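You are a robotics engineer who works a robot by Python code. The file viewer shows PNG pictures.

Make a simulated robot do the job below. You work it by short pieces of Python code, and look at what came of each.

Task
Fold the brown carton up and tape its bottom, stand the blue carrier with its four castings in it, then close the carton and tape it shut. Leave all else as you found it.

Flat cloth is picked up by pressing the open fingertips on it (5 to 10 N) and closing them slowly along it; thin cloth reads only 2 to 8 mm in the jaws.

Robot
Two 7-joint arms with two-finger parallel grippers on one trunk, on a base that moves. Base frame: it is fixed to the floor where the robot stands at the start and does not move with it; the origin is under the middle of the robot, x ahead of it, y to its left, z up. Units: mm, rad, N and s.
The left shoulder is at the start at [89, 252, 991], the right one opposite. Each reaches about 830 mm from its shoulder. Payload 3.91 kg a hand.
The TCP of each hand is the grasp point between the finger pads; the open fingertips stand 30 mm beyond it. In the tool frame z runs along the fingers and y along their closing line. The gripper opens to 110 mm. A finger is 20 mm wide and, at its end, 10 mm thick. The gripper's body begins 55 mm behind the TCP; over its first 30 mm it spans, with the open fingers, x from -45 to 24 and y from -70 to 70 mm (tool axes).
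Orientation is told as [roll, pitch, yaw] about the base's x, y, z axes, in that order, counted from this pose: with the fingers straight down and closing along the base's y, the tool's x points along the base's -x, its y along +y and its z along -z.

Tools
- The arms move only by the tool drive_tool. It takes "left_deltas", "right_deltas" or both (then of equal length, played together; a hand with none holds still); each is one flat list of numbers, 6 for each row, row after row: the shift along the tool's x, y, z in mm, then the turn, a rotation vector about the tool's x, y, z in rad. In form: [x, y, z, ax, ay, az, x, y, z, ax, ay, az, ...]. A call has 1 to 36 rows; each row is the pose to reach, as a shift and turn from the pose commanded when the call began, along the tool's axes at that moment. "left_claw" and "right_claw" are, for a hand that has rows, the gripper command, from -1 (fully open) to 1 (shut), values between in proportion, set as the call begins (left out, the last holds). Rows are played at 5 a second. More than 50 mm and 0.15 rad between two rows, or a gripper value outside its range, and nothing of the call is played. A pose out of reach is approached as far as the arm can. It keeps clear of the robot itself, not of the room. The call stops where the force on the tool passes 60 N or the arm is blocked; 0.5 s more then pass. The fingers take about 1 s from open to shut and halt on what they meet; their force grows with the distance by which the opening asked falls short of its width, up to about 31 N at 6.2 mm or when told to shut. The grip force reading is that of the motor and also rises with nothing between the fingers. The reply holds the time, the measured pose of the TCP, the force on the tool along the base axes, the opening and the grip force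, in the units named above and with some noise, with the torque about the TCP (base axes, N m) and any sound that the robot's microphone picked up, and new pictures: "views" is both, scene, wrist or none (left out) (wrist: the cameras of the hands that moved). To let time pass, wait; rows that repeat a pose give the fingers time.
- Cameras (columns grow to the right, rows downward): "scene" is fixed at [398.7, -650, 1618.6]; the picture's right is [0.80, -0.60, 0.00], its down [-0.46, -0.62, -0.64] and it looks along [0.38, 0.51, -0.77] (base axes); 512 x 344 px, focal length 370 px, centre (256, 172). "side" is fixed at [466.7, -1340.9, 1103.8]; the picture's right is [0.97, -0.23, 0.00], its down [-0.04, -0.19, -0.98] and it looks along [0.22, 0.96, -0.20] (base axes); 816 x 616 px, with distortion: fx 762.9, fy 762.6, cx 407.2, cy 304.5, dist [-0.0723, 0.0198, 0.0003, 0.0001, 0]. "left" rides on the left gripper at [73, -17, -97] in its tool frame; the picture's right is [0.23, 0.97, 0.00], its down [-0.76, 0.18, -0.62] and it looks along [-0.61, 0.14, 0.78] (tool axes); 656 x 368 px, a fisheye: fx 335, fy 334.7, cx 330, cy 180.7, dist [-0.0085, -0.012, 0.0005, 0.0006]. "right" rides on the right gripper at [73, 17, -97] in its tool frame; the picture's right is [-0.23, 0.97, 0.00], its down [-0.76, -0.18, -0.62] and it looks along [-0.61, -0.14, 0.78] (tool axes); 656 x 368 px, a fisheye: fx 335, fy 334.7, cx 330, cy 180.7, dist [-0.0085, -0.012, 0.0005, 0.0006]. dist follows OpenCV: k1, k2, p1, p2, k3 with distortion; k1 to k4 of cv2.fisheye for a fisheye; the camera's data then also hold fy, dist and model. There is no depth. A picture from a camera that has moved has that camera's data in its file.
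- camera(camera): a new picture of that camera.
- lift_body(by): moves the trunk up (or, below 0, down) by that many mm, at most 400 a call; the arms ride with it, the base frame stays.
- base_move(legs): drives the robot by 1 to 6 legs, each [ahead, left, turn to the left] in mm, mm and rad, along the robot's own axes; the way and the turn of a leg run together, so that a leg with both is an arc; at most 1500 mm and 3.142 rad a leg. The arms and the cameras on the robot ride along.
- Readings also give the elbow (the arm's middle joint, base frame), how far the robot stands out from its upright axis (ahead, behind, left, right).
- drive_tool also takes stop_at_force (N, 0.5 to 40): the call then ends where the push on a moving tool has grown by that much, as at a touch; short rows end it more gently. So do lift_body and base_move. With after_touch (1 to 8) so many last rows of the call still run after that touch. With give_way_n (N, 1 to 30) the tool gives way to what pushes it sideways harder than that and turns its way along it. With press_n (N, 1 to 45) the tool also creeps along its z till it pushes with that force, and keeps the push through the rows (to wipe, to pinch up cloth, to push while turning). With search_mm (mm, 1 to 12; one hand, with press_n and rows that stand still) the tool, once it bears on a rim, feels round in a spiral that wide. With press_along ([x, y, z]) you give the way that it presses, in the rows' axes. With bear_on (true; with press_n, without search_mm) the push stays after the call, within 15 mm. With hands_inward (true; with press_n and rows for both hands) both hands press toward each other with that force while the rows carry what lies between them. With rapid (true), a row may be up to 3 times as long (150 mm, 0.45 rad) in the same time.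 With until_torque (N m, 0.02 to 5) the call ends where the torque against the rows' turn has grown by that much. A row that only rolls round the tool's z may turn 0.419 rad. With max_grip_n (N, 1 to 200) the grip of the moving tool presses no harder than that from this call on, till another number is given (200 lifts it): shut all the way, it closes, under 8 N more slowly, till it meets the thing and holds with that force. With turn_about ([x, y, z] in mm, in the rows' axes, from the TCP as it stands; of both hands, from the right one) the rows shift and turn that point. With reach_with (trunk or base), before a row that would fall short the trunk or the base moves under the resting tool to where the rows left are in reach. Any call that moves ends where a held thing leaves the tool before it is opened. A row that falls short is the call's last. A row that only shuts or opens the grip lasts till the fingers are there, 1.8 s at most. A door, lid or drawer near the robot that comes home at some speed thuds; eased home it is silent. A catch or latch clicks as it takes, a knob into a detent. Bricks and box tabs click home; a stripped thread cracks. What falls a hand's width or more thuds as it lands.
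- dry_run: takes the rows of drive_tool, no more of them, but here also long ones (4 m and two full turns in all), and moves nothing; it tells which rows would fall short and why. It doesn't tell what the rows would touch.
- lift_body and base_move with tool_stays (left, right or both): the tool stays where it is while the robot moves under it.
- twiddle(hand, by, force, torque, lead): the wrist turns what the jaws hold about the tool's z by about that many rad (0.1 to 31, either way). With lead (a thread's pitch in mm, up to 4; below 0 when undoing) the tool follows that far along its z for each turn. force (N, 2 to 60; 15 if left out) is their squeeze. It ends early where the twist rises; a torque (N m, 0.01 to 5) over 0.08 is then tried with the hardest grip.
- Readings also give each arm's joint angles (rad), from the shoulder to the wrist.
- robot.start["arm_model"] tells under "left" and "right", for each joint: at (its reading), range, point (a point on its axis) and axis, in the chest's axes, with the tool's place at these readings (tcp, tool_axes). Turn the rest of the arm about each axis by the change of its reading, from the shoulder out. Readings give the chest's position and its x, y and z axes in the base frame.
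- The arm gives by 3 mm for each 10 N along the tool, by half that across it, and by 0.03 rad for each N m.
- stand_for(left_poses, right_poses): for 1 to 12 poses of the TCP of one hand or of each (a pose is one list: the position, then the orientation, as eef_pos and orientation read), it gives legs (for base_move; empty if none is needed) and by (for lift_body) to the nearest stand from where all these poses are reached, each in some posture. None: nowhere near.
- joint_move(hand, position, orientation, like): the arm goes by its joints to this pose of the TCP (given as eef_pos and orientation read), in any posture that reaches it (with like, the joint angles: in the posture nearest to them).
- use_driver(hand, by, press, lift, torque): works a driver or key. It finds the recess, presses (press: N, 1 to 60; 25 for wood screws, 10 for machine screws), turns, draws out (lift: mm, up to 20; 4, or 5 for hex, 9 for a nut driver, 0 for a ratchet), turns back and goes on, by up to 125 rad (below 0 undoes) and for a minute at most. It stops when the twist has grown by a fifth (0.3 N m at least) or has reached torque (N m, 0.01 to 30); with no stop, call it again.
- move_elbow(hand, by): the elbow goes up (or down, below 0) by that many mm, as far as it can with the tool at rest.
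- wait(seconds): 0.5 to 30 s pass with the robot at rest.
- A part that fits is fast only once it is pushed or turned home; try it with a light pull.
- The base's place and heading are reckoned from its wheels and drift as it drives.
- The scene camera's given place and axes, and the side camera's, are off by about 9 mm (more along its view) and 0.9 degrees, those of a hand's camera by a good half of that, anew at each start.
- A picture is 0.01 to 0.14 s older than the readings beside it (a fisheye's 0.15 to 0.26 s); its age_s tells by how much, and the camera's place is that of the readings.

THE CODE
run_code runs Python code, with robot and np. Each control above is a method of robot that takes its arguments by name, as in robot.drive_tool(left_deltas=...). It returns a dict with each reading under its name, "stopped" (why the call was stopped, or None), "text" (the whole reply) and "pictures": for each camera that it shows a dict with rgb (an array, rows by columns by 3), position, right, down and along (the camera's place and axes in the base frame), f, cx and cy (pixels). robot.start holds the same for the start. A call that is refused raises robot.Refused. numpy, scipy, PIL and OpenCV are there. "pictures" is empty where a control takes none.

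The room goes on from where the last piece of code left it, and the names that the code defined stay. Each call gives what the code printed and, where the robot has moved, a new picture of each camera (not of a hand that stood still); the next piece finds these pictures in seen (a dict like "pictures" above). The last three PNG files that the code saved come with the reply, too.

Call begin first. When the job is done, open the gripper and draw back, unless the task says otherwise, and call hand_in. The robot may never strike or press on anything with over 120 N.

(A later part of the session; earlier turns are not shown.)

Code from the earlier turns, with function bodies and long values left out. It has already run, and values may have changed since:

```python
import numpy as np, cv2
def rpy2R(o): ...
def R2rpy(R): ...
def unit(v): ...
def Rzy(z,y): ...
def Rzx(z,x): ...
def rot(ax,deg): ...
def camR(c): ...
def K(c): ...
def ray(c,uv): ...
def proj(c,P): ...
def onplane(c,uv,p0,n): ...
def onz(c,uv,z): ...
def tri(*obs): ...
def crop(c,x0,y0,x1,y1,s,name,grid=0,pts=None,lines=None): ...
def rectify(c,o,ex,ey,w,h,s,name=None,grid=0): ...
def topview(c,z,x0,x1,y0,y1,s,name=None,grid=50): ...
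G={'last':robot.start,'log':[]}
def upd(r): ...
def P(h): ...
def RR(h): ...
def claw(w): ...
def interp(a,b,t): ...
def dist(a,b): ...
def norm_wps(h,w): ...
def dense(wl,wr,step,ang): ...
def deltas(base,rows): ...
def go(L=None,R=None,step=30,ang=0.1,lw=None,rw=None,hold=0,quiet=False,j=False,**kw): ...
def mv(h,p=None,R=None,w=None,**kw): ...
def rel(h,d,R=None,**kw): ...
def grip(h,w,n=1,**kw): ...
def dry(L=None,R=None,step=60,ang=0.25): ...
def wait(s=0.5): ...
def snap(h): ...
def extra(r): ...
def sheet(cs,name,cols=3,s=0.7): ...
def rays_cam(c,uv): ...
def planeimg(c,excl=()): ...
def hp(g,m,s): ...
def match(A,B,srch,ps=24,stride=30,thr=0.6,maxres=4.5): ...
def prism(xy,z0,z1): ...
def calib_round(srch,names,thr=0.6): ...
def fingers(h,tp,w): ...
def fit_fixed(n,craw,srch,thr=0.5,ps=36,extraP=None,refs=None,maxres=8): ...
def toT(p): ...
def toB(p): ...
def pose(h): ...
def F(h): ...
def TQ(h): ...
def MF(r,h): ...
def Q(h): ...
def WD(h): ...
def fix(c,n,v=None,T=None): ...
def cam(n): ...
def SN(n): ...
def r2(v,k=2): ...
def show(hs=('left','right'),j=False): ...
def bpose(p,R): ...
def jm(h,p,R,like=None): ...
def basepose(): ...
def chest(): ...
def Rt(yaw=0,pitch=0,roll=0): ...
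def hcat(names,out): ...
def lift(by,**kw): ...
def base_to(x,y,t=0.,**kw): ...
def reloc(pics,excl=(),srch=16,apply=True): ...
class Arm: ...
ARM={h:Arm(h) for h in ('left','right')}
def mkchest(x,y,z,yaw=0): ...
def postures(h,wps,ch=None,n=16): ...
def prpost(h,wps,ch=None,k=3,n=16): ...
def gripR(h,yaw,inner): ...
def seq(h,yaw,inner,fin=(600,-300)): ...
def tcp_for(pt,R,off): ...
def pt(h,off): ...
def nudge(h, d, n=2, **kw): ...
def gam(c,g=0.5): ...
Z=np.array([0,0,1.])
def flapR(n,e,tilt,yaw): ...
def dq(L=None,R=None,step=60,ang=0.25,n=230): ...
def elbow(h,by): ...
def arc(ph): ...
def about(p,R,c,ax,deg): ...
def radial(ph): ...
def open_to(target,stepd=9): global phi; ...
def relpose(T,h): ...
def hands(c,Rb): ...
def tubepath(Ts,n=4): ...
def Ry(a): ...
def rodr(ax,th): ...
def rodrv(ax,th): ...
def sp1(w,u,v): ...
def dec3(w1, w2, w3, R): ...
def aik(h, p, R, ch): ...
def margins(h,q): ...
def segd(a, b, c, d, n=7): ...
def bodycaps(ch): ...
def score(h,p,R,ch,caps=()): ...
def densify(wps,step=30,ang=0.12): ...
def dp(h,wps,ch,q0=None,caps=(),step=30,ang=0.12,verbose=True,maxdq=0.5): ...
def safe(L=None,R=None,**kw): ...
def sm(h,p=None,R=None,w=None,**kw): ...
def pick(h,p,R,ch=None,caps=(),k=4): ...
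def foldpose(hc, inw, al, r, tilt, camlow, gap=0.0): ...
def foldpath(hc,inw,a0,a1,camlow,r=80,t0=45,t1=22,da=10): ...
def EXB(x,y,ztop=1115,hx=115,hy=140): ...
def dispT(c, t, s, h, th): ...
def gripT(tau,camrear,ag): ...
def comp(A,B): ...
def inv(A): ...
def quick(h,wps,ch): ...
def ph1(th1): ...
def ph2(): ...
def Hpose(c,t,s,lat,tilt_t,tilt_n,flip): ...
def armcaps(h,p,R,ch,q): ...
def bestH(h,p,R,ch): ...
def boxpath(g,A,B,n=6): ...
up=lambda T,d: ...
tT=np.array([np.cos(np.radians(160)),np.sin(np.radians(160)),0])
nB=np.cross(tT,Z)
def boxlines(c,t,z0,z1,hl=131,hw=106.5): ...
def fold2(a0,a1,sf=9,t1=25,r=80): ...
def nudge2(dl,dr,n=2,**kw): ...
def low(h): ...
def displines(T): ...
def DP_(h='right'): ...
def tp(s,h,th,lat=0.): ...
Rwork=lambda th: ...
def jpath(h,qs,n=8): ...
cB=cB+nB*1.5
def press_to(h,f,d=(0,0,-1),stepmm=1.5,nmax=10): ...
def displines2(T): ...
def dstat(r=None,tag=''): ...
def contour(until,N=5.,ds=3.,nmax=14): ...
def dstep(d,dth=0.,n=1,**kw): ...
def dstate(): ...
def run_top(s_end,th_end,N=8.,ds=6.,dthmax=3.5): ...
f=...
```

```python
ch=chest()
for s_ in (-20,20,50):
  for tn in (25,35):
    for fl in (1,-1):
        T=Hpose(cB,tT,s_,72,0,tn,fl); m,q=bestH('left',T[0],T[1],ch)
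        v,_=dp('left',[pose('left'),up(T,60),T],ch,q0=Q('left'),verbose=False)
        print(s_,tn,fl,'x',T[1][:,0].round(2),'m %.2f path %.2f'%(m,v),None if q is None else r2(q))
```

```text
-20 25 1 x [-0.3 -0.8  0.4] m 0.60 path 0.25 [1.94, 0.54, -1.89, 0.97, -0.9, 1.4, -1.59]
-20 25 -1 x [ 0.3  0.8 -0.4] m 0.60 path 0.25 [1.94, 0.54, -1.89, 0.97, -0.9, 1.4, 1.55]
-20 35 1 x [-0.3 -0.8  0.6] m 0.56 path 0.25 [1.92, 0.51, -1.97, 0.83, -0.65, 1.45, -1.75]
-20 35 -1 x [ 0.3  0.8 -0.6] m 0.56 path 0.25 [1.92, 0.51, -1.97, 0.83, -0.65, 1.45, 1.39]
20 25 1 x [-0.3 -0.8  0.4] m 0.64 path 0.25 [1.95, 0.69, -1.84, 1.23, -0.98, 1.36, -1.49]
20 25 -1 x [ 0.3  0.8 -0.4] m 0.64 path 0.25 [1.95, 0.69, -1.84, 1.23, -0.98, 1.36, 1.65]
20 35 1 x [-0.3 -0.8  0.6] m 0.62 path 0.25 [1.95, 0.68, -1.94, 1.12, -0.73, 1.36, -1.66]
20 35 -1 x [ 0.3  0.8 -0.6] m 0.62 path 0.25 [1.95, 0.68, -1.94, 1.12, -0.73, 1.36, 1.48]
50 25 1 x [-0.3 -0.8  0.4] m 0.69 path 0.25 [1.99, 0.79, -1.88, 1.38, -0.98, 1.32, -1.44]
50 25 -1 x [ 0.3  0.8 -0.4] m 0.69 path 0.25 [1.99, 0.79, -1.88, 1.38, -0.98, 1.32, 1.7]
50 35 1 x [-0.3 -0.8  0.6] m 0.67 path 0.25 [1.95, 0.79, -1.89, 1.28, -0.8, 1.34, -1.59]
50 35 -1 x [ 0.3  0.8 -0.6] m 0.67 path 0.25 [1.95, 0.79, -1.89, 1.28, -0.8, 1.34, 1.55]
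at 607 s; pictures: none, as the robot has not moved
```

```python
T=Hpose(cB,tT,10,74,0,30,1)
wps=[(P('left')+nB*70+Z*10,None),(T[0]+nB*60+Z*70,T[1]),(T[0]+Z*15,T[1])]
r=sm('left',wps,step=20,j=True,stop_at_force=None) if False else sm('left',wps,step=20,j=True)
dstat()
```

```text
L p [ 611.4 -265.5 1051.9] z [-0.17, -0.47, -0.87] y [-0.94, 0.34, -0.0] F [-1.  -0.6 -0.2] T [0.01, 0.01, 0.0] w 50.2 g 0.0 q [2.03, 0.63, -2.03, 1.11, 2.42, -1.35, 1.51] el [ 356.8  -80.7 1274.8]
 s 18.7 lat -0.4 h 10.9 th 92.0 F(t,n,z) [-0.2 -0.6 -0.1] Tn 0.08 w 22.0 | H [-0.1 -0.2 -0.3]
at 613 s; pictures: scene, left, side
```

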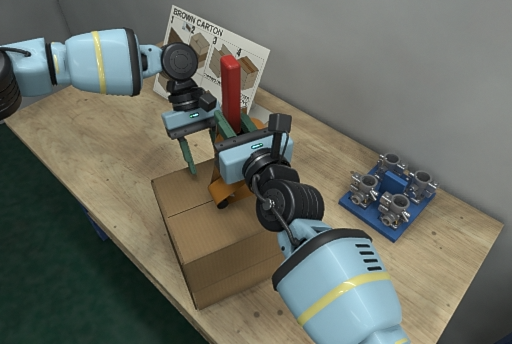

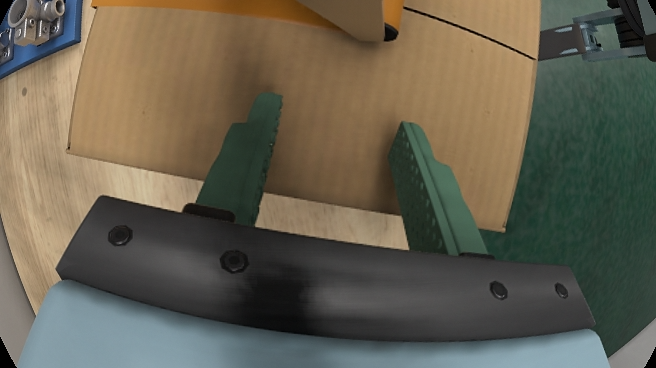

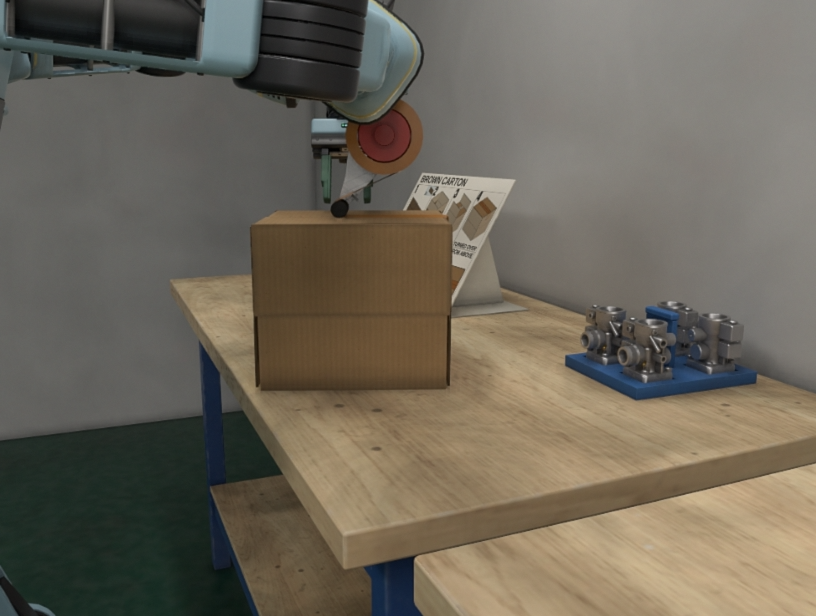

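```python
c=fix(cam('left'),'left') if False else SN('left')
print(c['position'])
for nm,uv in (('seam a',(404,8)),('seam b',(470,32)),('seam end',(535,59)),('corner',(505,231)),('far corner',(67,152)),('tape edge1',(100,7)),('tape edge2',(250,19)),('tape edge3',(330,29))):
    p=onz(c,uv,cB[2]); q=p-cB; print(nm,'s %.1f lat %.1f'%(q@tT,q@nB))
rel('left',-Z*22,step=2,stop_at_force=5)
press_to('left',16); dstat()
```

```text
[ 627.1 -282.  1169.7]
seam a s 34.1 lat 1.6
seam b s 74.2 lat 2.2
seam end s 123.5 lat 1.1
corner s 124.7 lat 109.0
far corner s -135.1 lat 108.3
tape edge1 s -131.7 lat 25.1
tape edge2 s -40.8 lat 26.2
tape edge3 s -1.0 lat 23.8
  >> stopped in row 9 (left hand): the force on the tool changed by as much as was asked; the commanded pose now lies on the row's line, as far along as the tool got
L p [ 612.4 -264.3 1039.7] z [-0.17, -0.47, -0.86] y [-0.94, 0.34, -0.0] F [-0.2 -0.8  1.8] T [0.0, 0.01, -0.04] w 50.2 g 0.1
left presses [-1.8  0.9 15.6] at [ 613.  -263.5 1038.8]
 s 19.1 lat 1.0 h 11.1 th 91.8 F(t,n,z) [-0.1  0.3  0. ] Tn 0.07 w 22.0 | H [ 1.9  0.7 15.3]
at 623 s; pictures: scene, left, side
```

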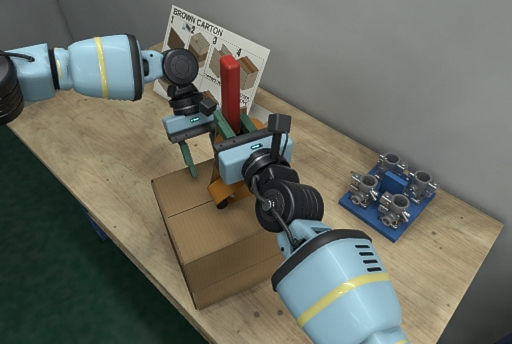

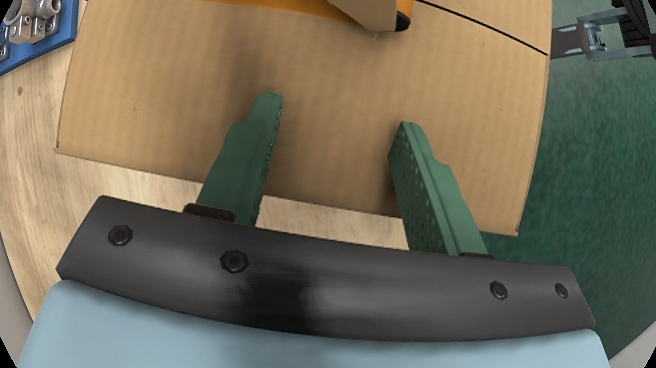

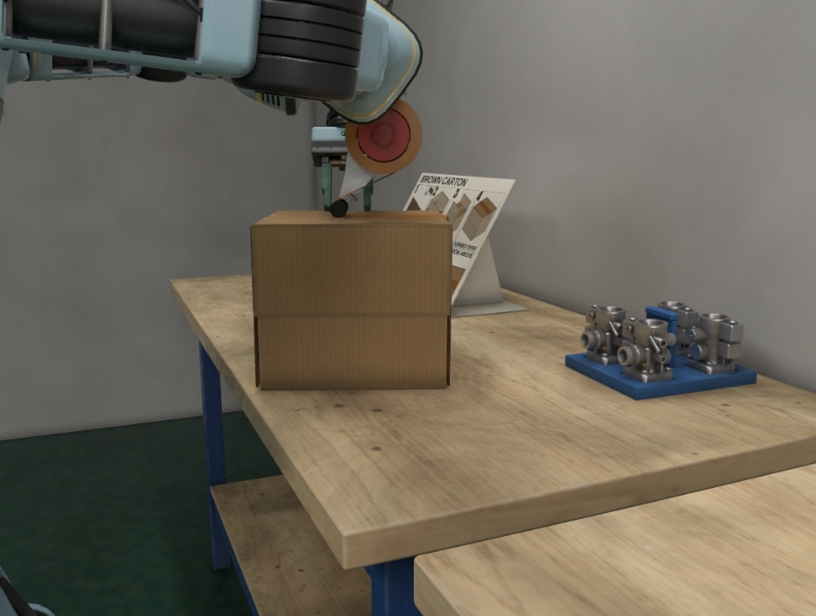

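```python
for k in range(6):
    f=dstat()
    if f[2]>6: break
    nudge('right',-Z*0.9,1)
run_top(75,68,N=8); show('right',True)
```

```text
s 19.3 lat 1.0 h 11.3 th 91.9 F(t,n,z) [-0.1 -0.3  0.3] Tn 0.08 w 22.0 | H [ 2.1  0.6 15.1]
 s 19.5 lat -1.5 h 10.2 th 92.0 F(t,n,z) [ 0.1 -0.1  1.5] Tn 0.13 w 22.0 | H [ 1.4  0.5 14.9]
 s 19.8 lat -1.3 h 10.1 th 92.0 F(t,n,z) [-0.6 -0.1  4.1] Tn 0.14 w 22.0 | H [ 1.5  0.5 14.6]
 s 20.3 lat -1.2 h 10.1 th 92.0 F(t,n,z) [-0.8 -0.3  7.4] Tn 0.18 w 22.0 | H [ 0.8  0.6 15. ]
 s 20.3 lat 0.2 h 10.5 th 92.2 F(t,n,z) [-0.5 -0.2  7.6] Tn 0.23 w 22.0 | H [ 1.   0.9 14.4]
  rip s 27.3 lat -1.1 h 10.4 th 88.6 F(t,n,z) [-0.1 -0.2  7.4] Tn 0.29 w 22.0 | H [ 0.9  0.5 14. ]
 s 32.6 lat -0.4 h 10.1 th 85.1 F(t,n,z) [-0.5 -0.   5.9] Tn 0.13 w 22.0 | H [ 1.7  0.5 14.2]
 s 37.3 lat 0.2 h 9.5 th 81.4 F(t,n,z) [-0.3 -0.1  9.3] Tn 0.14 w 22.0 | H [ 0.6  0.7 14.5]
  rip s 43.3 lat 0.6 h 10.0 th 77.9 F(t,n,z) [-0.4 -0.1  8.9] Tn 0.02 w 22.0 | H [-1.   0.2 13.8]
 s 48.5 lat -0.9 h 10.4 th 74.1 F(t,n,z) [-1.   0.2  7.7] Tn -0.17 w 22.0 | H [-0.9  0.4 14.3]
 s 53.8 lat -0.6 h 10.9 th 70.4 F(t,n,z) [-0.4 -0.1  8.4] Tn -0.23 w 22.0 | H [-1.   0.3 14. ]
 s 59.9 lat -0.5 h 10.2 th 68.1 F(t,n,z) [-0.3  0.   7.6] Tn -0.23 w 22.0 | H [-0.7 -0.1 14.1]
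  rip s 67.4 lat -1.2 h 9.3 th 68.2 F(t,n,z) [ 0.1 -0.7  6.5] Tn -0.06 w 22.0 | H [-0.7  0.2 13.4]
 s 71.4 lat 2.0 h 10.2 th 68.1 F(t,n,z) [-0.8  0.1  6.6] Tn -0.16 w 22.0 | H [-0.2  0.1 14. ]
 s 74.0 lat 0.2 h 9.5 th 67.8 F(t,n,z) [-0.9 -0.   7.9] Tn -0.30 w 22.0 | H [-0.4  0.2 13.6]
R p [ 486.1 -317.5 1200.2] z [0.35, 0.94, -0.0] y [0.87, -0.32, 0.38] F [0.5 0.7 4.8] T [-0.07, -0.29, -0.02] w 22.0 g 30.9 q [2.19, 0.11, -2.05, 1.83, -0.64, -0.58, -0.94] el [ 388.7 -770.4 1338.6]
at 641 s; pictures: scene, right, side
```

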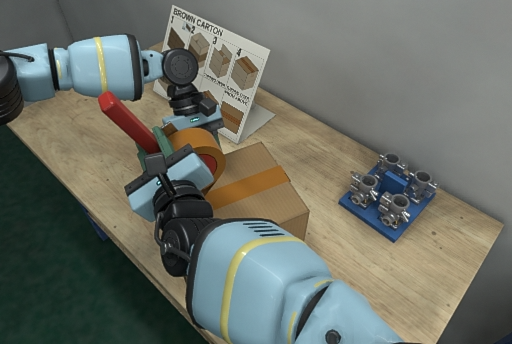

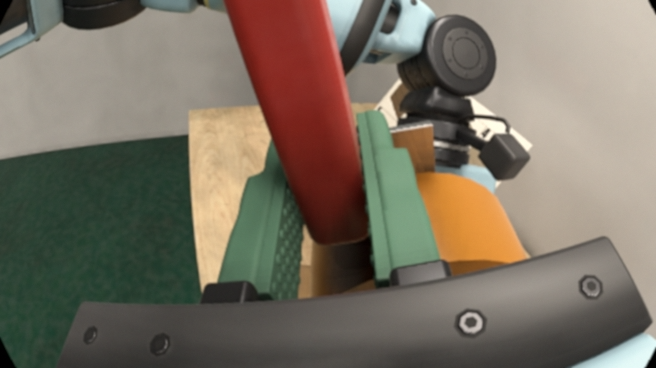

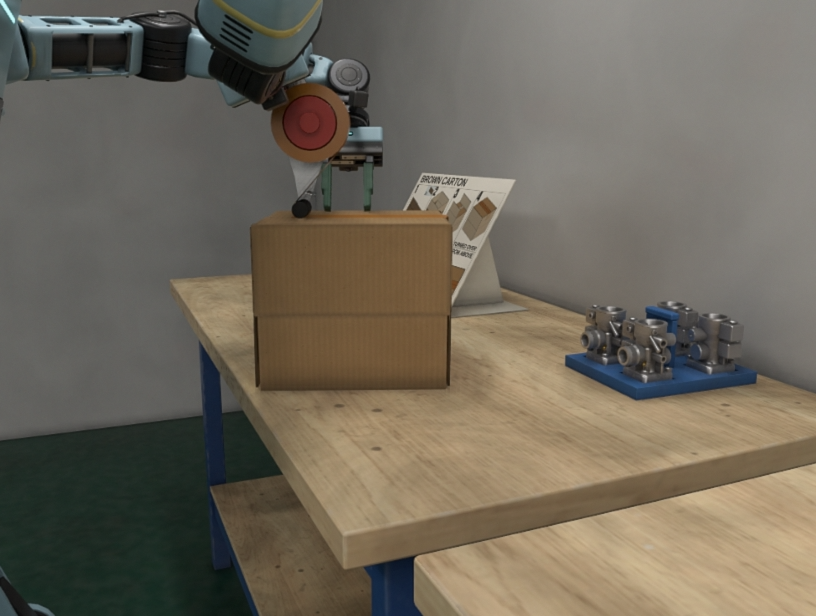

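```python
wp=[tp(s,h,th) for s,h,th in [(118,10,45),(135,5,38),(139,-10,33),(139,-65,30),(150,-65,70)]]
print(dq(R=wp,step=20,ang=0.1,n=500)); dp('right',[pose('right')]+wp,chest(),q0=Q('right'),verbose=2)
```

```text
[21 rows] every row is in reach
right margin 0.38
     [2.12, 0.14, -1.97, 1.83, -0.59, -0.54, -1.07] [ 393. -780. 1318.]
     [1.89, 0.04, -1.81, 2.02, -0.29, -0.78, -2.01] [ 404. -745. 1247.]
     [1.68, 0.0, -1.72, 2.04, -0.25, -0.84, -2.39] [ 400. -731. 1180.]
     [1.52, -0.01, -1.7, 2.03, -0.3, -0.84, -2.6] [ 387. -726. 1129.]
     [1.37, -0.01, -1.78, 1.95, -0.49, -0.79, -2.61] [ 368. -729. 1081.]
     [1.4, 0.15, -1.5, 1.92, -0.14, -0.52, -2.21] [ 375. -780. 1095.]
at 641 s; pictures: scene, side
```

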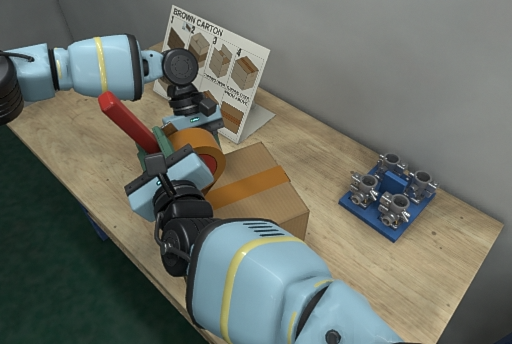

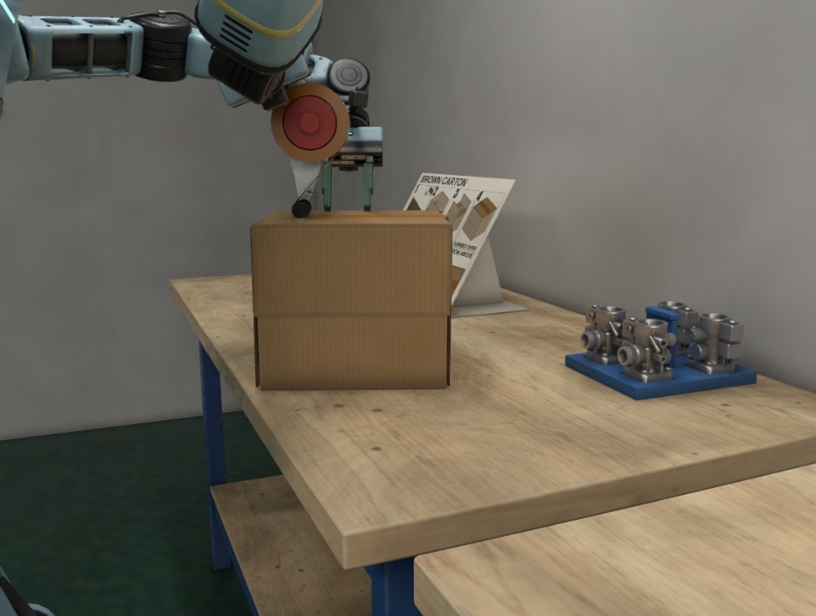

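```python
def clr(s,h,th):
    T=dispT(cB,tT,s,h,th); a=T[0]+T[1]@np.array([166,30,0.]); b=T[0]+T[1]@np.array([293,30,0.])
    ch=chest(); caps=armcaps('left',P('left'),RR('left'),ch,Q('left'))+bodycaps(ch)
    return [round(float(segd(a,b,c,d,15)[0]-r-15)) for c,d,r in caps], b.round(0)
_,_,pts,_=ARM['left'].fk(Q('left'),chest(),True); print(np.array(pts).round(0))
for w in [(74,10,68),(100,10,55),(118,10,45),(135,5,38),(139,-10,33),(139,-65,30),(150,-65,50),(150,-65,70)]: print(w,*clr(*w))
```

```text
[[  72. -326. 1231.]
 [  72. -256. 1231.]
 [ 152. -198. 1244.]
 [ 356.  -84. 1266.]
 [ 457.  -95. 1252.]
 [ 645. -174. 1203.]
 [ 635. -200. 1155.]]
(74, 10, 68) [155, 102, 110, 110, 342, 290, 257, 201] [ 445. -298. 1301.]
(100, 10, 55) [85, 97, 146, 135, 296, 228, 247, 180] [ 363. -268. 1276.]
(118, 10, 45) [37, 95, 176, 161, 272, 193, 259, 188] [ 306. -247. 1247.]
(135, 5, 38) [9, 104, 201, 183, 262, 176, 279, 209] [ 265. -232. 1218.]
(139, -10, 33) [14, 121, 211, 193, 261, 174, 302, 235] [ 245. -225. 1183.]
(139, -65, 30) [66, 160, 220, 203, 264, 185, 348, 288] [ 237. -222. 1116.]
(150, -65, 50) [46, 111, 186, 170, 274, 194, 293, 228] [ 295. -243. 1187.]
(150, -65, 70) [103, 99, 140, 127, 306, 242, 272, 213] [ 383. -275. 1229.]
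at 641 s; pictures: none, as the robot has not moved
```

```python
for w in [(85,10,55),(95,10,45),(103,10,37),(112,10,30),(130,8,27),(139,-10,27)]: print(w,*clr(*w))
wp=[tp(s,h,th) for s,h,th in [(103,10,37),(112,10,30),(130,8,27),(139,-10,27),(139,-65,27),(150,-65,70)]]
print(dq(R=wp,step=20,ang=0.1,n=500))
run_top(98,40,N=6.5,ds=3.); show('right',True)
```

```text
(85, 10, 55) [96, 98, 135, 126, 302, 238, 249, 184] [ 377. -273. 1276.]
(95, 10, 45) [55, 96, 157, 144, 280, 205, 258, 190] [ 328. -255. 1247.]
(103, 10, 37) [30, 100, 176, 160, 269, 188, 275, 206] [ 292. -242. 1219.]
(112, 10, 30) [20, 113, 194, 176, 264, 179, 295, 227] [ 262. -231. 1191.]
(130, 8, 27) [14, 126, 214, 195, 260, 173, 309, 242] [ 237. -222. 1176.]
(139, -10, 27) [24, 137, 221, 203, 260, 173, 322, 257] [ 228. -219. 1158.]
[24 rows] every row is in reach
 s 74.0 lat 0.2 h 9.5 th 67.8 F(t,n,z) [-1.   0.1  7.8] Tn -0.31 w 22.0 | H [-0.4  0.6 14.1]
 s 77.8 lat 0.6 h 10.1 th 64.2 F(t,n,z) [-1.   0.4  7.5] Tn -0.35 w 22.0 | H [-0.6 -0.1 14.2]
 s 81.5 lat -0.0 h 9.5 th 61.0 F(t,n,z) [-0.5 -0.3  7.2] Tn -0.35 w 22.0 | H [-0.7  0.5 13.7]
 s 84.8 lat -0.5 h 9.5 th 57.5 F(t,n,z) [-0.5  0.3  6.7] Tn -0.36 w 22.0 | H [-0.4  0.4 13.6]
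  rip s 89.0 lat -1.7 h 9.3 th 54.0 F(t,n,z) [-0.3 -0.1  5. ] Tn -0.26 w 22.0 | H [-0.1 -0.1 13.3]
 s 92.0 lat 0.6 h 9.2 th 50.4 F(t,n,z) [ 0.4 -0.5  7.4] Tn -0.34 w 22.0 | H [-0.9  0.4 13.7]
 s 96.0 lat 0.3 h 9.5 th 47.0 F(t,n,z) [-0.1 -0.4  6.6] Tn -0.48 w 22.0 | H [-0.5  0.3 13.6]
 s 97.8 lat 0.5 h 9.3 th 43.5 F(t,n,z) [ 0.1 -0.5  6.6] Tn -0.52 w 22.0 | H [-0.5  0.1 13.9]
R p [ 396.5 -284.9 1168.9] z [0.34, 0.94, -0.0] y [0.65, -0.24, 0.72] F [ 0.3 -0.   1.8] T [-0.17, -0.49, -0.04] w 22.0 g 30.7 q [2.35, -0.16, -2.19, 1.98, -0.47, -0.95, -1.31] el [ 363.  -683.8 1380.4]
at 652 s; pictures: scene, right, side
```

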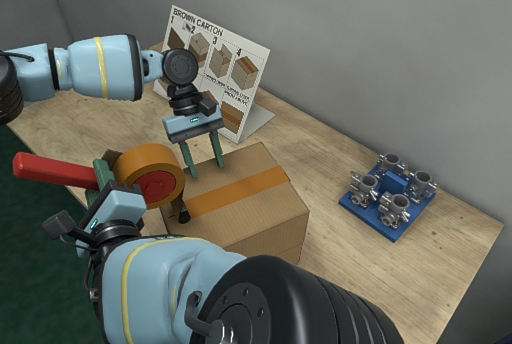

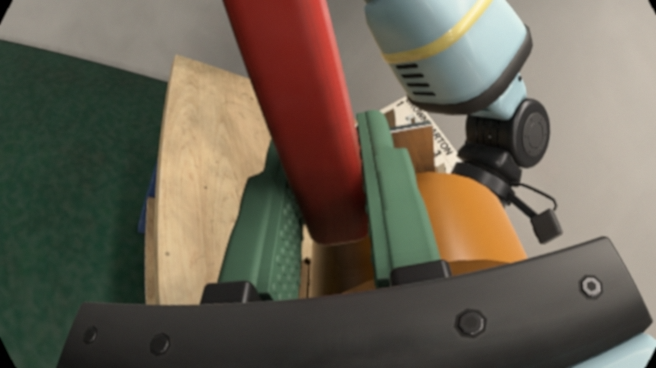

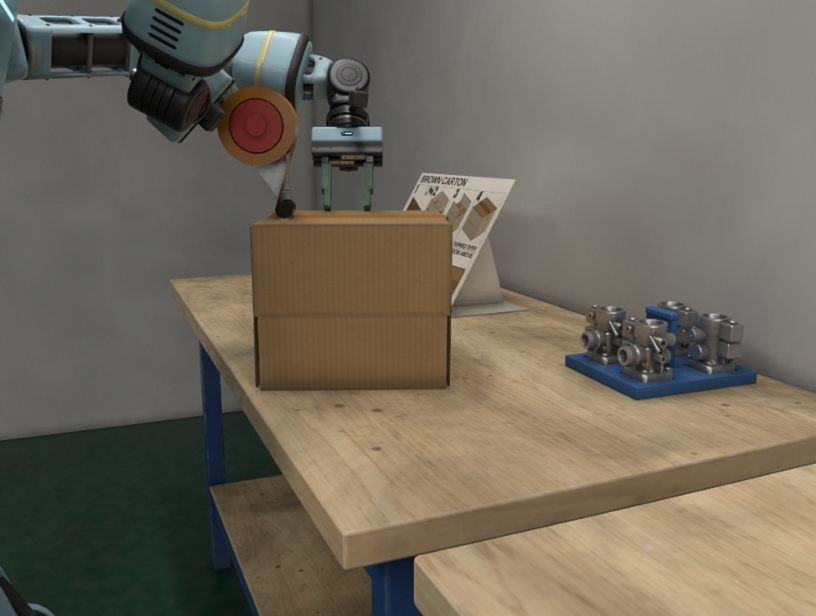

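```python
run_top(121,28,N=6.,ds=4.); show('right',True)
```

```text
s 97.8 lat 0.5 h 9.3 th 43.5 F(t,n,z) [-0.  -0.2  6.1] Tn -0.48 w 22.0 | H [-0.2  0.5 13.7]
 s 101.9 lat -0.1 h 9.1 th 40.2 F(t,n,z) [ 0.3 -0.   5.8] Tn -0.43 w 22.0 | H [-0.4  0.3 14.8]
 s 105.4 lat 0.5 h 8.7 th 36.7 F(t,n,z) [-0.  -0.   4.7] Tn -0.34 w 22.0 | H [-0.7 -0.4 14.9]
  rip s 110.7 lat -0.6 h 8.7 th 33.2 F(t,n,z) [ 0.  -0.4  5.7] Tn -0.41 w 22.0 | H [-1.   0.5 14.9]
 s 114.5 lat 0.6 h 10.1 th 30.0 F(t,n,z) [ 0.4 -0.   5.5] Tn -0.43 w 22.0 | H [-0.4  0.1 14.9]
 s 117.1 lat 1.3 h 9.1 th 27.8 F(t,n,z) [-0.6 -0.1  5.1] Tn -0.56 w 22.0 | H [-0.8  0.5 15.1]
 s 121.2 lat -1.2 h 7.9 th 27.7 F(t,n,z) [-0.1 -0.1  5.6] Tn -0.65 w 22.0 | H [-0.4  0.4 14.9]
R p [ 339.2 -265.2 1132.2] z [0.35, 0.94, -0.0] y [0.44, -0.16, 0.89] F [ 0.4 -1.   1.7] T [-0.17, -0.63, -0.02] w 22.0 g 30.9 q [2.15, -0.21, -2.08, 2.03, -0.37, -1.06, -1.89] el [ 378.4 -667.3 1318. ]
at 661 s; pictures: scene, right, side
```

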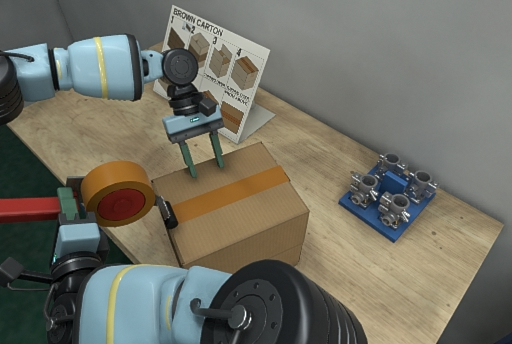

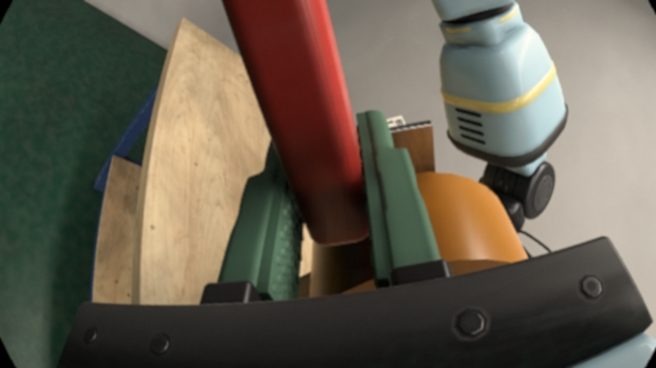

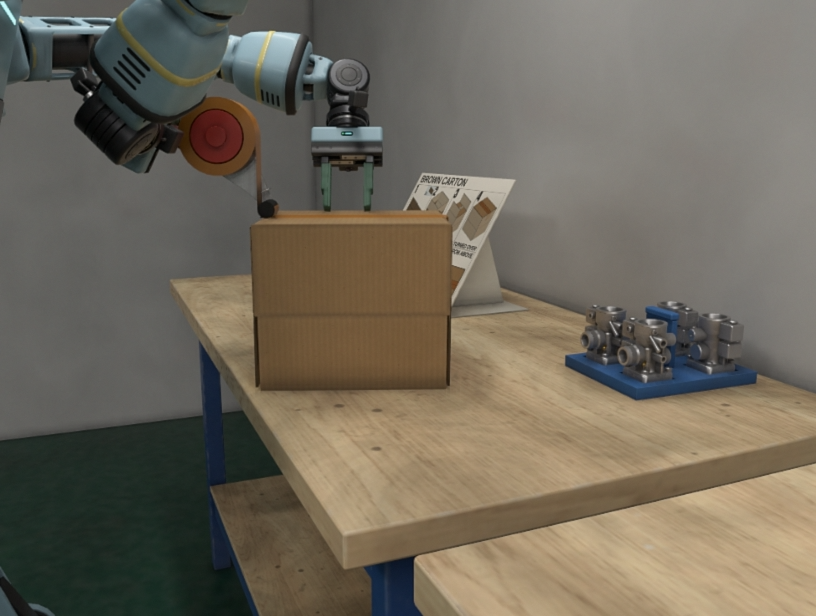

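```python
G['nrm2']=np.array([0.,1.])
contour(lambda f:dstate()[2]<-9,N=5.5,ds=2.5,nmax=20)
```

```text
s 121.2 lat -1.2 h 7.8 th 27.7 F(t,n,z) [-0.1 -0.2  6. ] Tn -0.64 w 22.0 | H [-0.6  0.8 15.4]
 s 124.1 lat -0.7 h 8.5 th 28.0 F(t,n,z) [-0.3 -0.1  5.3] Tn -0.50 w 22.0 | H [-0.7  0.2 15.2]
 s 127.8 lat -1.5 h 9.4 th 28.1 F(t,n,z) [ 0.3 -0.   4.8] Tn -0.39 w 22.0 | H [-0.8  0.3 15.3]
 s 130.3 lat -0.2 h 6.8 th 28.4 F(t,n,z) [ 2.3 -0.2  5.5] Tn -0.24 w 22.0 | H [-1.7  0.7 14.8]
 s 136.3 lat -0.4 h 3.6 th 29.3 F(t,n,z) [2.7 0.1 2.4] Tn 0.22 w 22.0 | H [-1.3  0.2 14.8]
 s 136.3 lat -0.7 h 2.0 th 28.8 F(t,n,z) [4.8 0.1 5.5] Tn -0.06 w 22.0 | H [-1.8  0.1 14.7]
 s 137.6 lat -0.5 h 2.3 th 28.6 F(t,n,z) [1.8 0.  4.3] Tn -0.11 w 22.0 | H [-1.   0.4 15.1]
  >> heard: rip
 s 141.9 lat -1.3 h -3.3 th 29.6 F(t,n,z) [3.6 0.1 2.5] Tn 0.38 w 22.0 | H [-1.2  0.3 14.9]
 s 141.1 lat -1.0 h -6.0 th 29.9 F(t,n,z) [ 2.4 -0.2  0.4] Tn 0.48 w 22.0 | H [-0.7  0.2 14.6]
 s 142.8 lat -1.0 h -10.4 th 30.1 F(t,n,z) [3.6 0.  0.5] Tn 0.65 w 22.0 | H [-0.9 -0.  14.9]
at 672 s; pictures: scene, right, side
```

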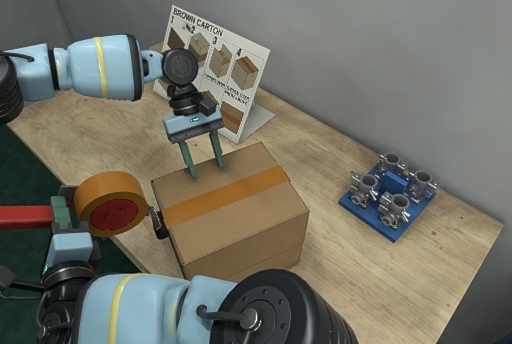

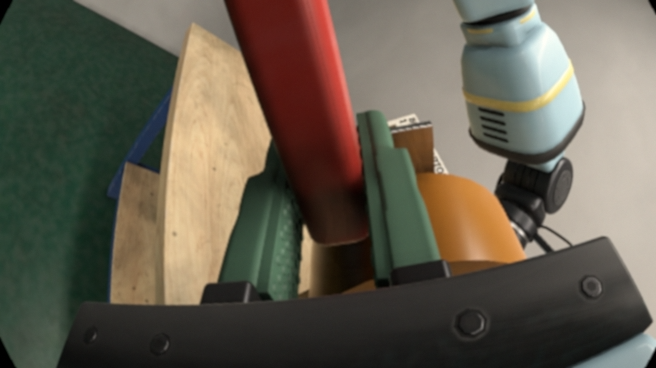

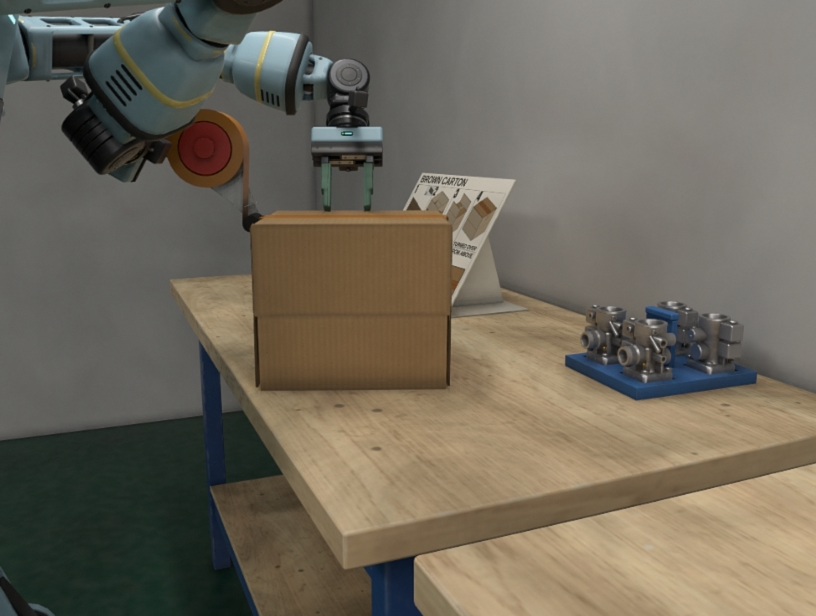

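```python
def run_wall(h_end,th_end,N=5.5,ds=5.,dthmax=3.):
    f=dstat()
    while True:
        s_,lat,h,th=dstate()
        if h<h_end+1.5: break
        d=min(ds,h-h_end) if f[0]>N*0.6 else 0.5
        dth=np.clip(th_end-th,-dthmax,dthmax); dth=dth if abs(dth)>1.2 else 0
        dstep(-Z*d-tT*np.clip((N-f[0])*0.45,-1.5,1.5)-nB*np.clip(lat*0.3,-0.4,0.4),dth,2); f=dstat()
        if f[0]>N+6 or abs(f[2])>6 or WD('right')>23.5: print('HALT'); break
wp=[tp(s,h,th) for s,h,th in [(142,-25,18),(142,-65,18),(150,-65,70)]]
print(dq(R=wp,step=20,ang=0.1,n=500))
run_wall(-40,18); show('right',True)
```

```text
[15 rows] every row is in reach
 s 142.8 lat -1.0 h -10.4 th 30.1 F(t,n,z) [ 4.1 -0.5  0.3] Tn 0.66 w 22.0 | H [-0.9  0.3 14.9]
 s 142.2 lat 1.1 h -16.1 th 27.2 F(t,n,z) [4.1 0.2 0.3] Tn 0.72 w 22.0 | H [-1.3  0.4 15.4]
  rip s 142.4 lat -1.5 h -22.6 th 24.3 F(t,n,z) [4.9 0.  0.4] Tn 0.76 w 22.0 | H [-0.9  0.2 15.4]
 s 141.0 lat 0.3 h -26.0 th 21.5 F(t,n,z) [ 6.  -0.2  0.9] Tn 0.72 w 22.0 | H [-1.6  0.2 14.7]
 s 139.5 lat 0.6 h -30.8 th 18.3 F(t,n,z) [ 5.7 -0.1  0.7] Tn 0.68 w 22.0 | H [-2.4  0.2 14.4]
 s 140.3 lat 0.3 h -35.1 th 18.3 F(t,n,z) [6.5 0.1 0.3] Tn 0.73 w 22.0 | H [-2.   0.4 14.7]
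 s 139.4 lat 0.9 h -40.5 th 18.2 F(t,n,z) [4.8 0.1 0.1] Tn 0.72 w 22.0 | H [-1.8  0.3 15. ]
R p [ 306.7 -251.6 1058.3] z [0.34, 0.94, -0.01] y [0.3, -0.1, 0.95] F [-3.9  2.8 -4.2] T [0.25, 0.67, -0.03] w 22.0 g 30.7 q [1.77, -0.22, -2.09, 1.96, -0.51, -1.08, -2.32] el [ 388.9 -662.6 1196.8]
at 681 s; pictures: scene, right, side
```

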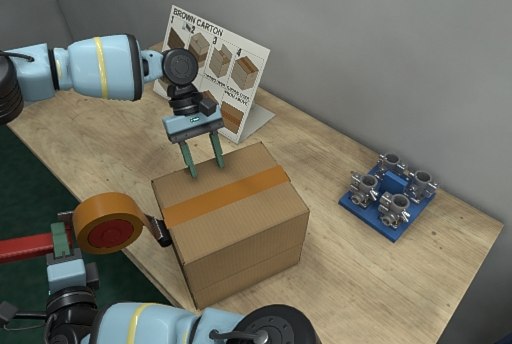

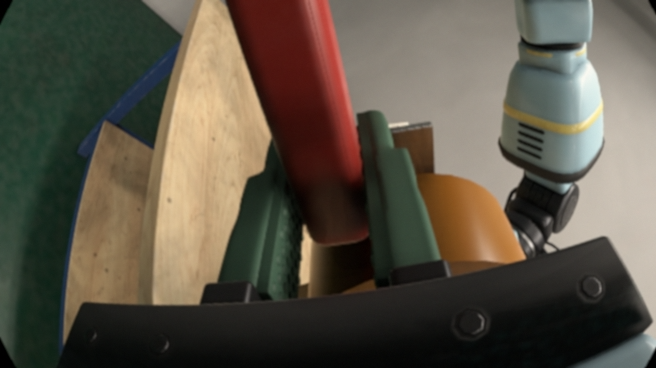

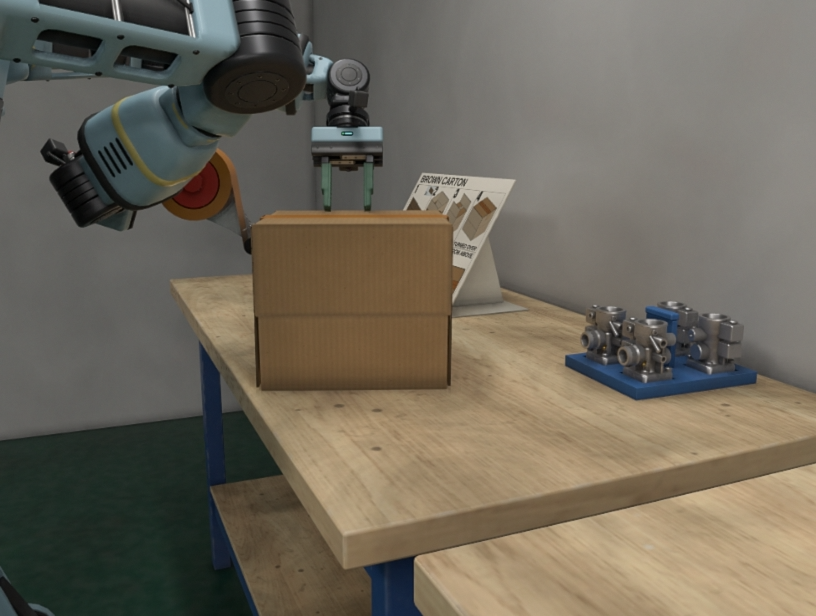

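```python
run_wall(-70,20)
def tilt_wall(th_end,N=3.5,dth=3.):
    f=dstat()
    while True:
        s_,lat,h,th=dstate()
        if th>th_end-1: break
        dstep(-tT*np.clip((N-f[0])*0.45,-1.5,1.2),min(dth,th_end-th),2); f=dstat()
        if f[0]>N+6 or abs(f[2])>6 or WD('right')>23.5: print('HALT'); break
tilt_wall(46)
c=SN('side'); crop(c,150,120,330,300,4,'a.png',lines=displines2(DP_()))
```

```text
s 139.4 lat 0.9 h -40.5 th 18.2 F(t,n,z) [4.8 0.1 0.1] Tn 0.65 w 22.0 | H [-1.8  0.1 14.8]
  rip s 139.6 lat 0.6 h -45.4 th 20.0 F(t,n,z) [5.6 0.1 0.9] Tn 0.61 w 22.0 | H [-1.8  0.2 15. ]
 s 139.8 lat 0.4 h -51.1 th 20.1 F(t,n,z) [ 5.6 -0.   0.8] Tn 0.74 w 22.0 | H [-1.8  0.  14.7]
 s 141.1 lat -0.6 h -55.5 th 20.1 F(t,n,z) [5.6 0.3 0.7] Tn 0.69 w 22.0 | H [-2.  -0.1 14.6]
 s 139.6 lat -0.7 h -60.9 th 19.9 F(t,n,z) [ 5.  -0.2  0.2] Tn 0.75 w 22.0 | H [-1.9 -0.2 14.8]
 s 140.6 lat -0.6 h -65.7 th 20.2 F(t,n,z) [ 6.5 -0.2  0.7] Tn 0.75 w 22.0 | H [-1.9 -0.4 14.3]
 s 140.9 lat 0.2 h -69.3 th 20.2 F(t,n,z) [ 6.  -0.   0.8] Tn 0.75 w 22.0 | H [-2.1  0.5 14.8]
 s 140.9 lat 0.2 h -69.3 th 20.2 F(t,n,z) [ 5.9 -0.2  0.6] Tn 0.76 w 22.0 | H [-2.5  0.  14.6]
 s 140.5 lat -1.1 h -69.9 th 22.9 F(t,n,z) [ 4.2 -0.4  0.1] Tn 0.69 w 22.0 | H [-1.8  0.6 14.9]
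 s 140.1 lat -0.5 h -67.4 th 25.8 F(t,n,z) [ 2.7  0.3 -0.5] Tn 0.64 w 22.0 | H [-1.5  0.5 15.1]
 s 140.5 lat 0.1 h -69.7 th 28.9 F(t,n,z) [ 4.   0.3 -0.3] Tn 0.70 w 22.0 | H [-1.6  0.  14.9]
 s 139.5 lat 0.5 h -68.7 th 31.9 F(t,n,z) [ 3.9  0.3 -0.3] Tn 0.76 w 22.0 | H [-1.7 -0.1 14.9]
 s 139.4 lat -0.3 h -69.1 th 34.9 F(t,n,z) [ 3.6  0.5 -0. ] Tn 0.77 w 22.0 | H [-1.4  0.  15.3]
 s 139.8 lat -0.8 h -68.6 th 37.9 F(t,n,z) [ 2.8  0.  -0.5] Tn 0.68 w 22.0 | H [-1.2 -0.1 14.7]
 s 140.7 lat 0.0 h -68.5 th 40.9 F(t,n,z) [ 3.2  0.2 -0.2] Tn 0.73 w 22.0 | H [-1.6 -0.2 15.3]
 s 140.3 lat 0.2 h -67.8 th 43.7 F(t,n,z) [ 3.  -0.1  0.4] Tn 0.70 w 22.0 | H [-1.5 -0.4 15.1]
 s 140.8 lat -2.0 h -67.9 th 46.2 F(t,n,z) [ 2.6 -0.  -0.3] Tn 0.71 w 22.0 | H [-1.4  0.2 14.9]
at 702 s; pictures: scene, right, side, a.png
```

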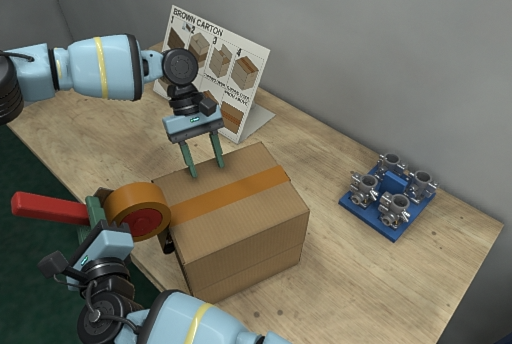

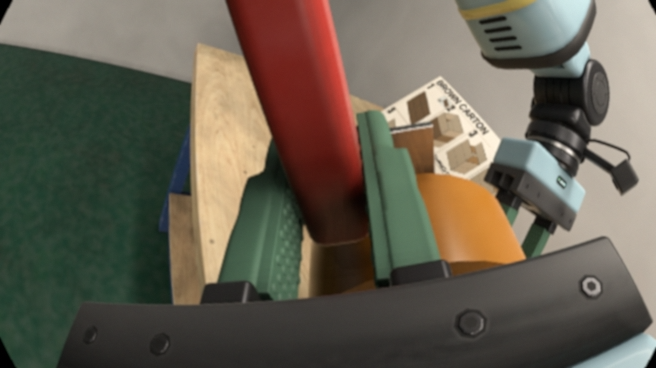

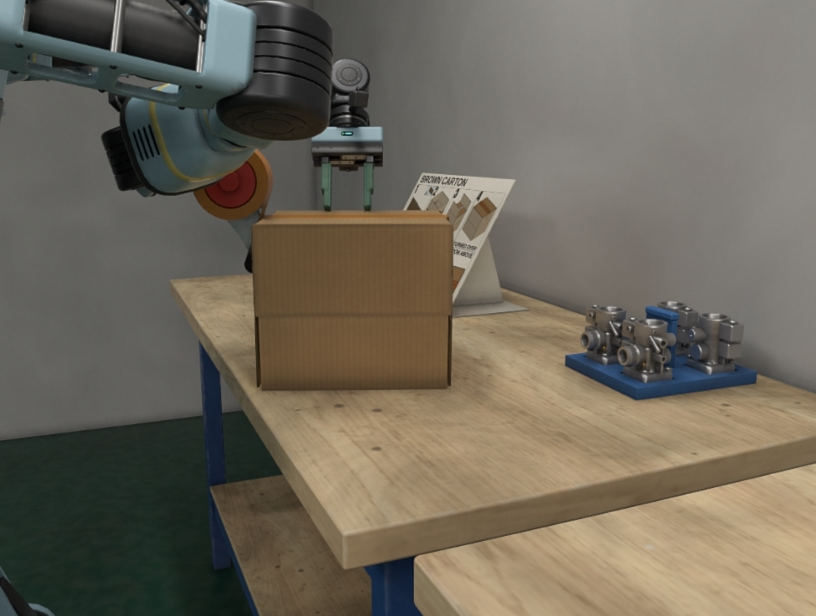

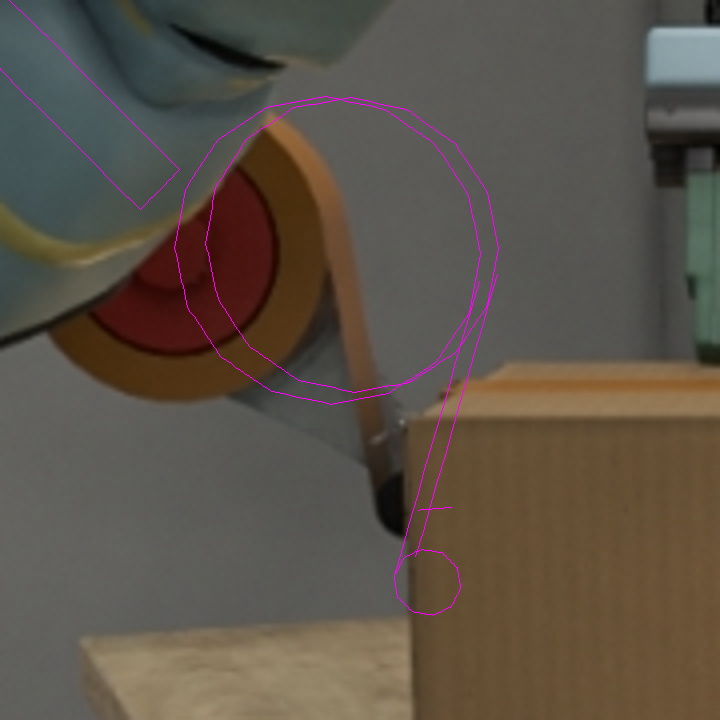

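```python
tilt_wall(57,N=3.5,dth=2.)
c=cam('side'); crop(c,170,130,330,290,5,'a.png',lines=displines2(DP_())); crop(c,170,130,330,290,5,'b.png')
```

```text
s 140.8 lat -2.0 h -67.9 th 46.2 F(t,n,z) [ 2.9  0.2 -0.7] Tn 0.72 w 22.0 | H [-1.1  0.1 15.4]
  >> heard: snap
 s 140.5 lat 0.1 h -68.7 th 48.0 F(t,n,z) [ 3.3 -0.1 -0. ] Tn 0.67 w 22.0 | H [-1.4 -0.4 15. ]
 s 142.1 lat 0.4 h -66.9 th 50.1 F(t,n,z) [ 6.5 -0.5  2.2] Tn 0.69 w 22.0 | H [-2.7  0.1 14.6]
 s 143.2 lat -0.7 h -67.3 th 52.1 F(t,n,z) [6.  0.2 2.3] Tn 0.69 w 22.0 | H [-2.5  0.2 14.6]
 s 145.4 lat -0.3 h -64.9 th 54.0 F(t,n,z) [8.1 0.2 4.3] Tn 0.67 w 22.0 | H [-3.2  0.3 14.7]
 s 148.0 lat -0.4 h -64.3 th 56.2 F(t,n,z) [ 8.1 -0.5  4.6] Tn 0.69 w 22.0 | H [-3.3  0.6 14.3]
at 710 s; pictures: scene, right, side, a.png, b.png
```

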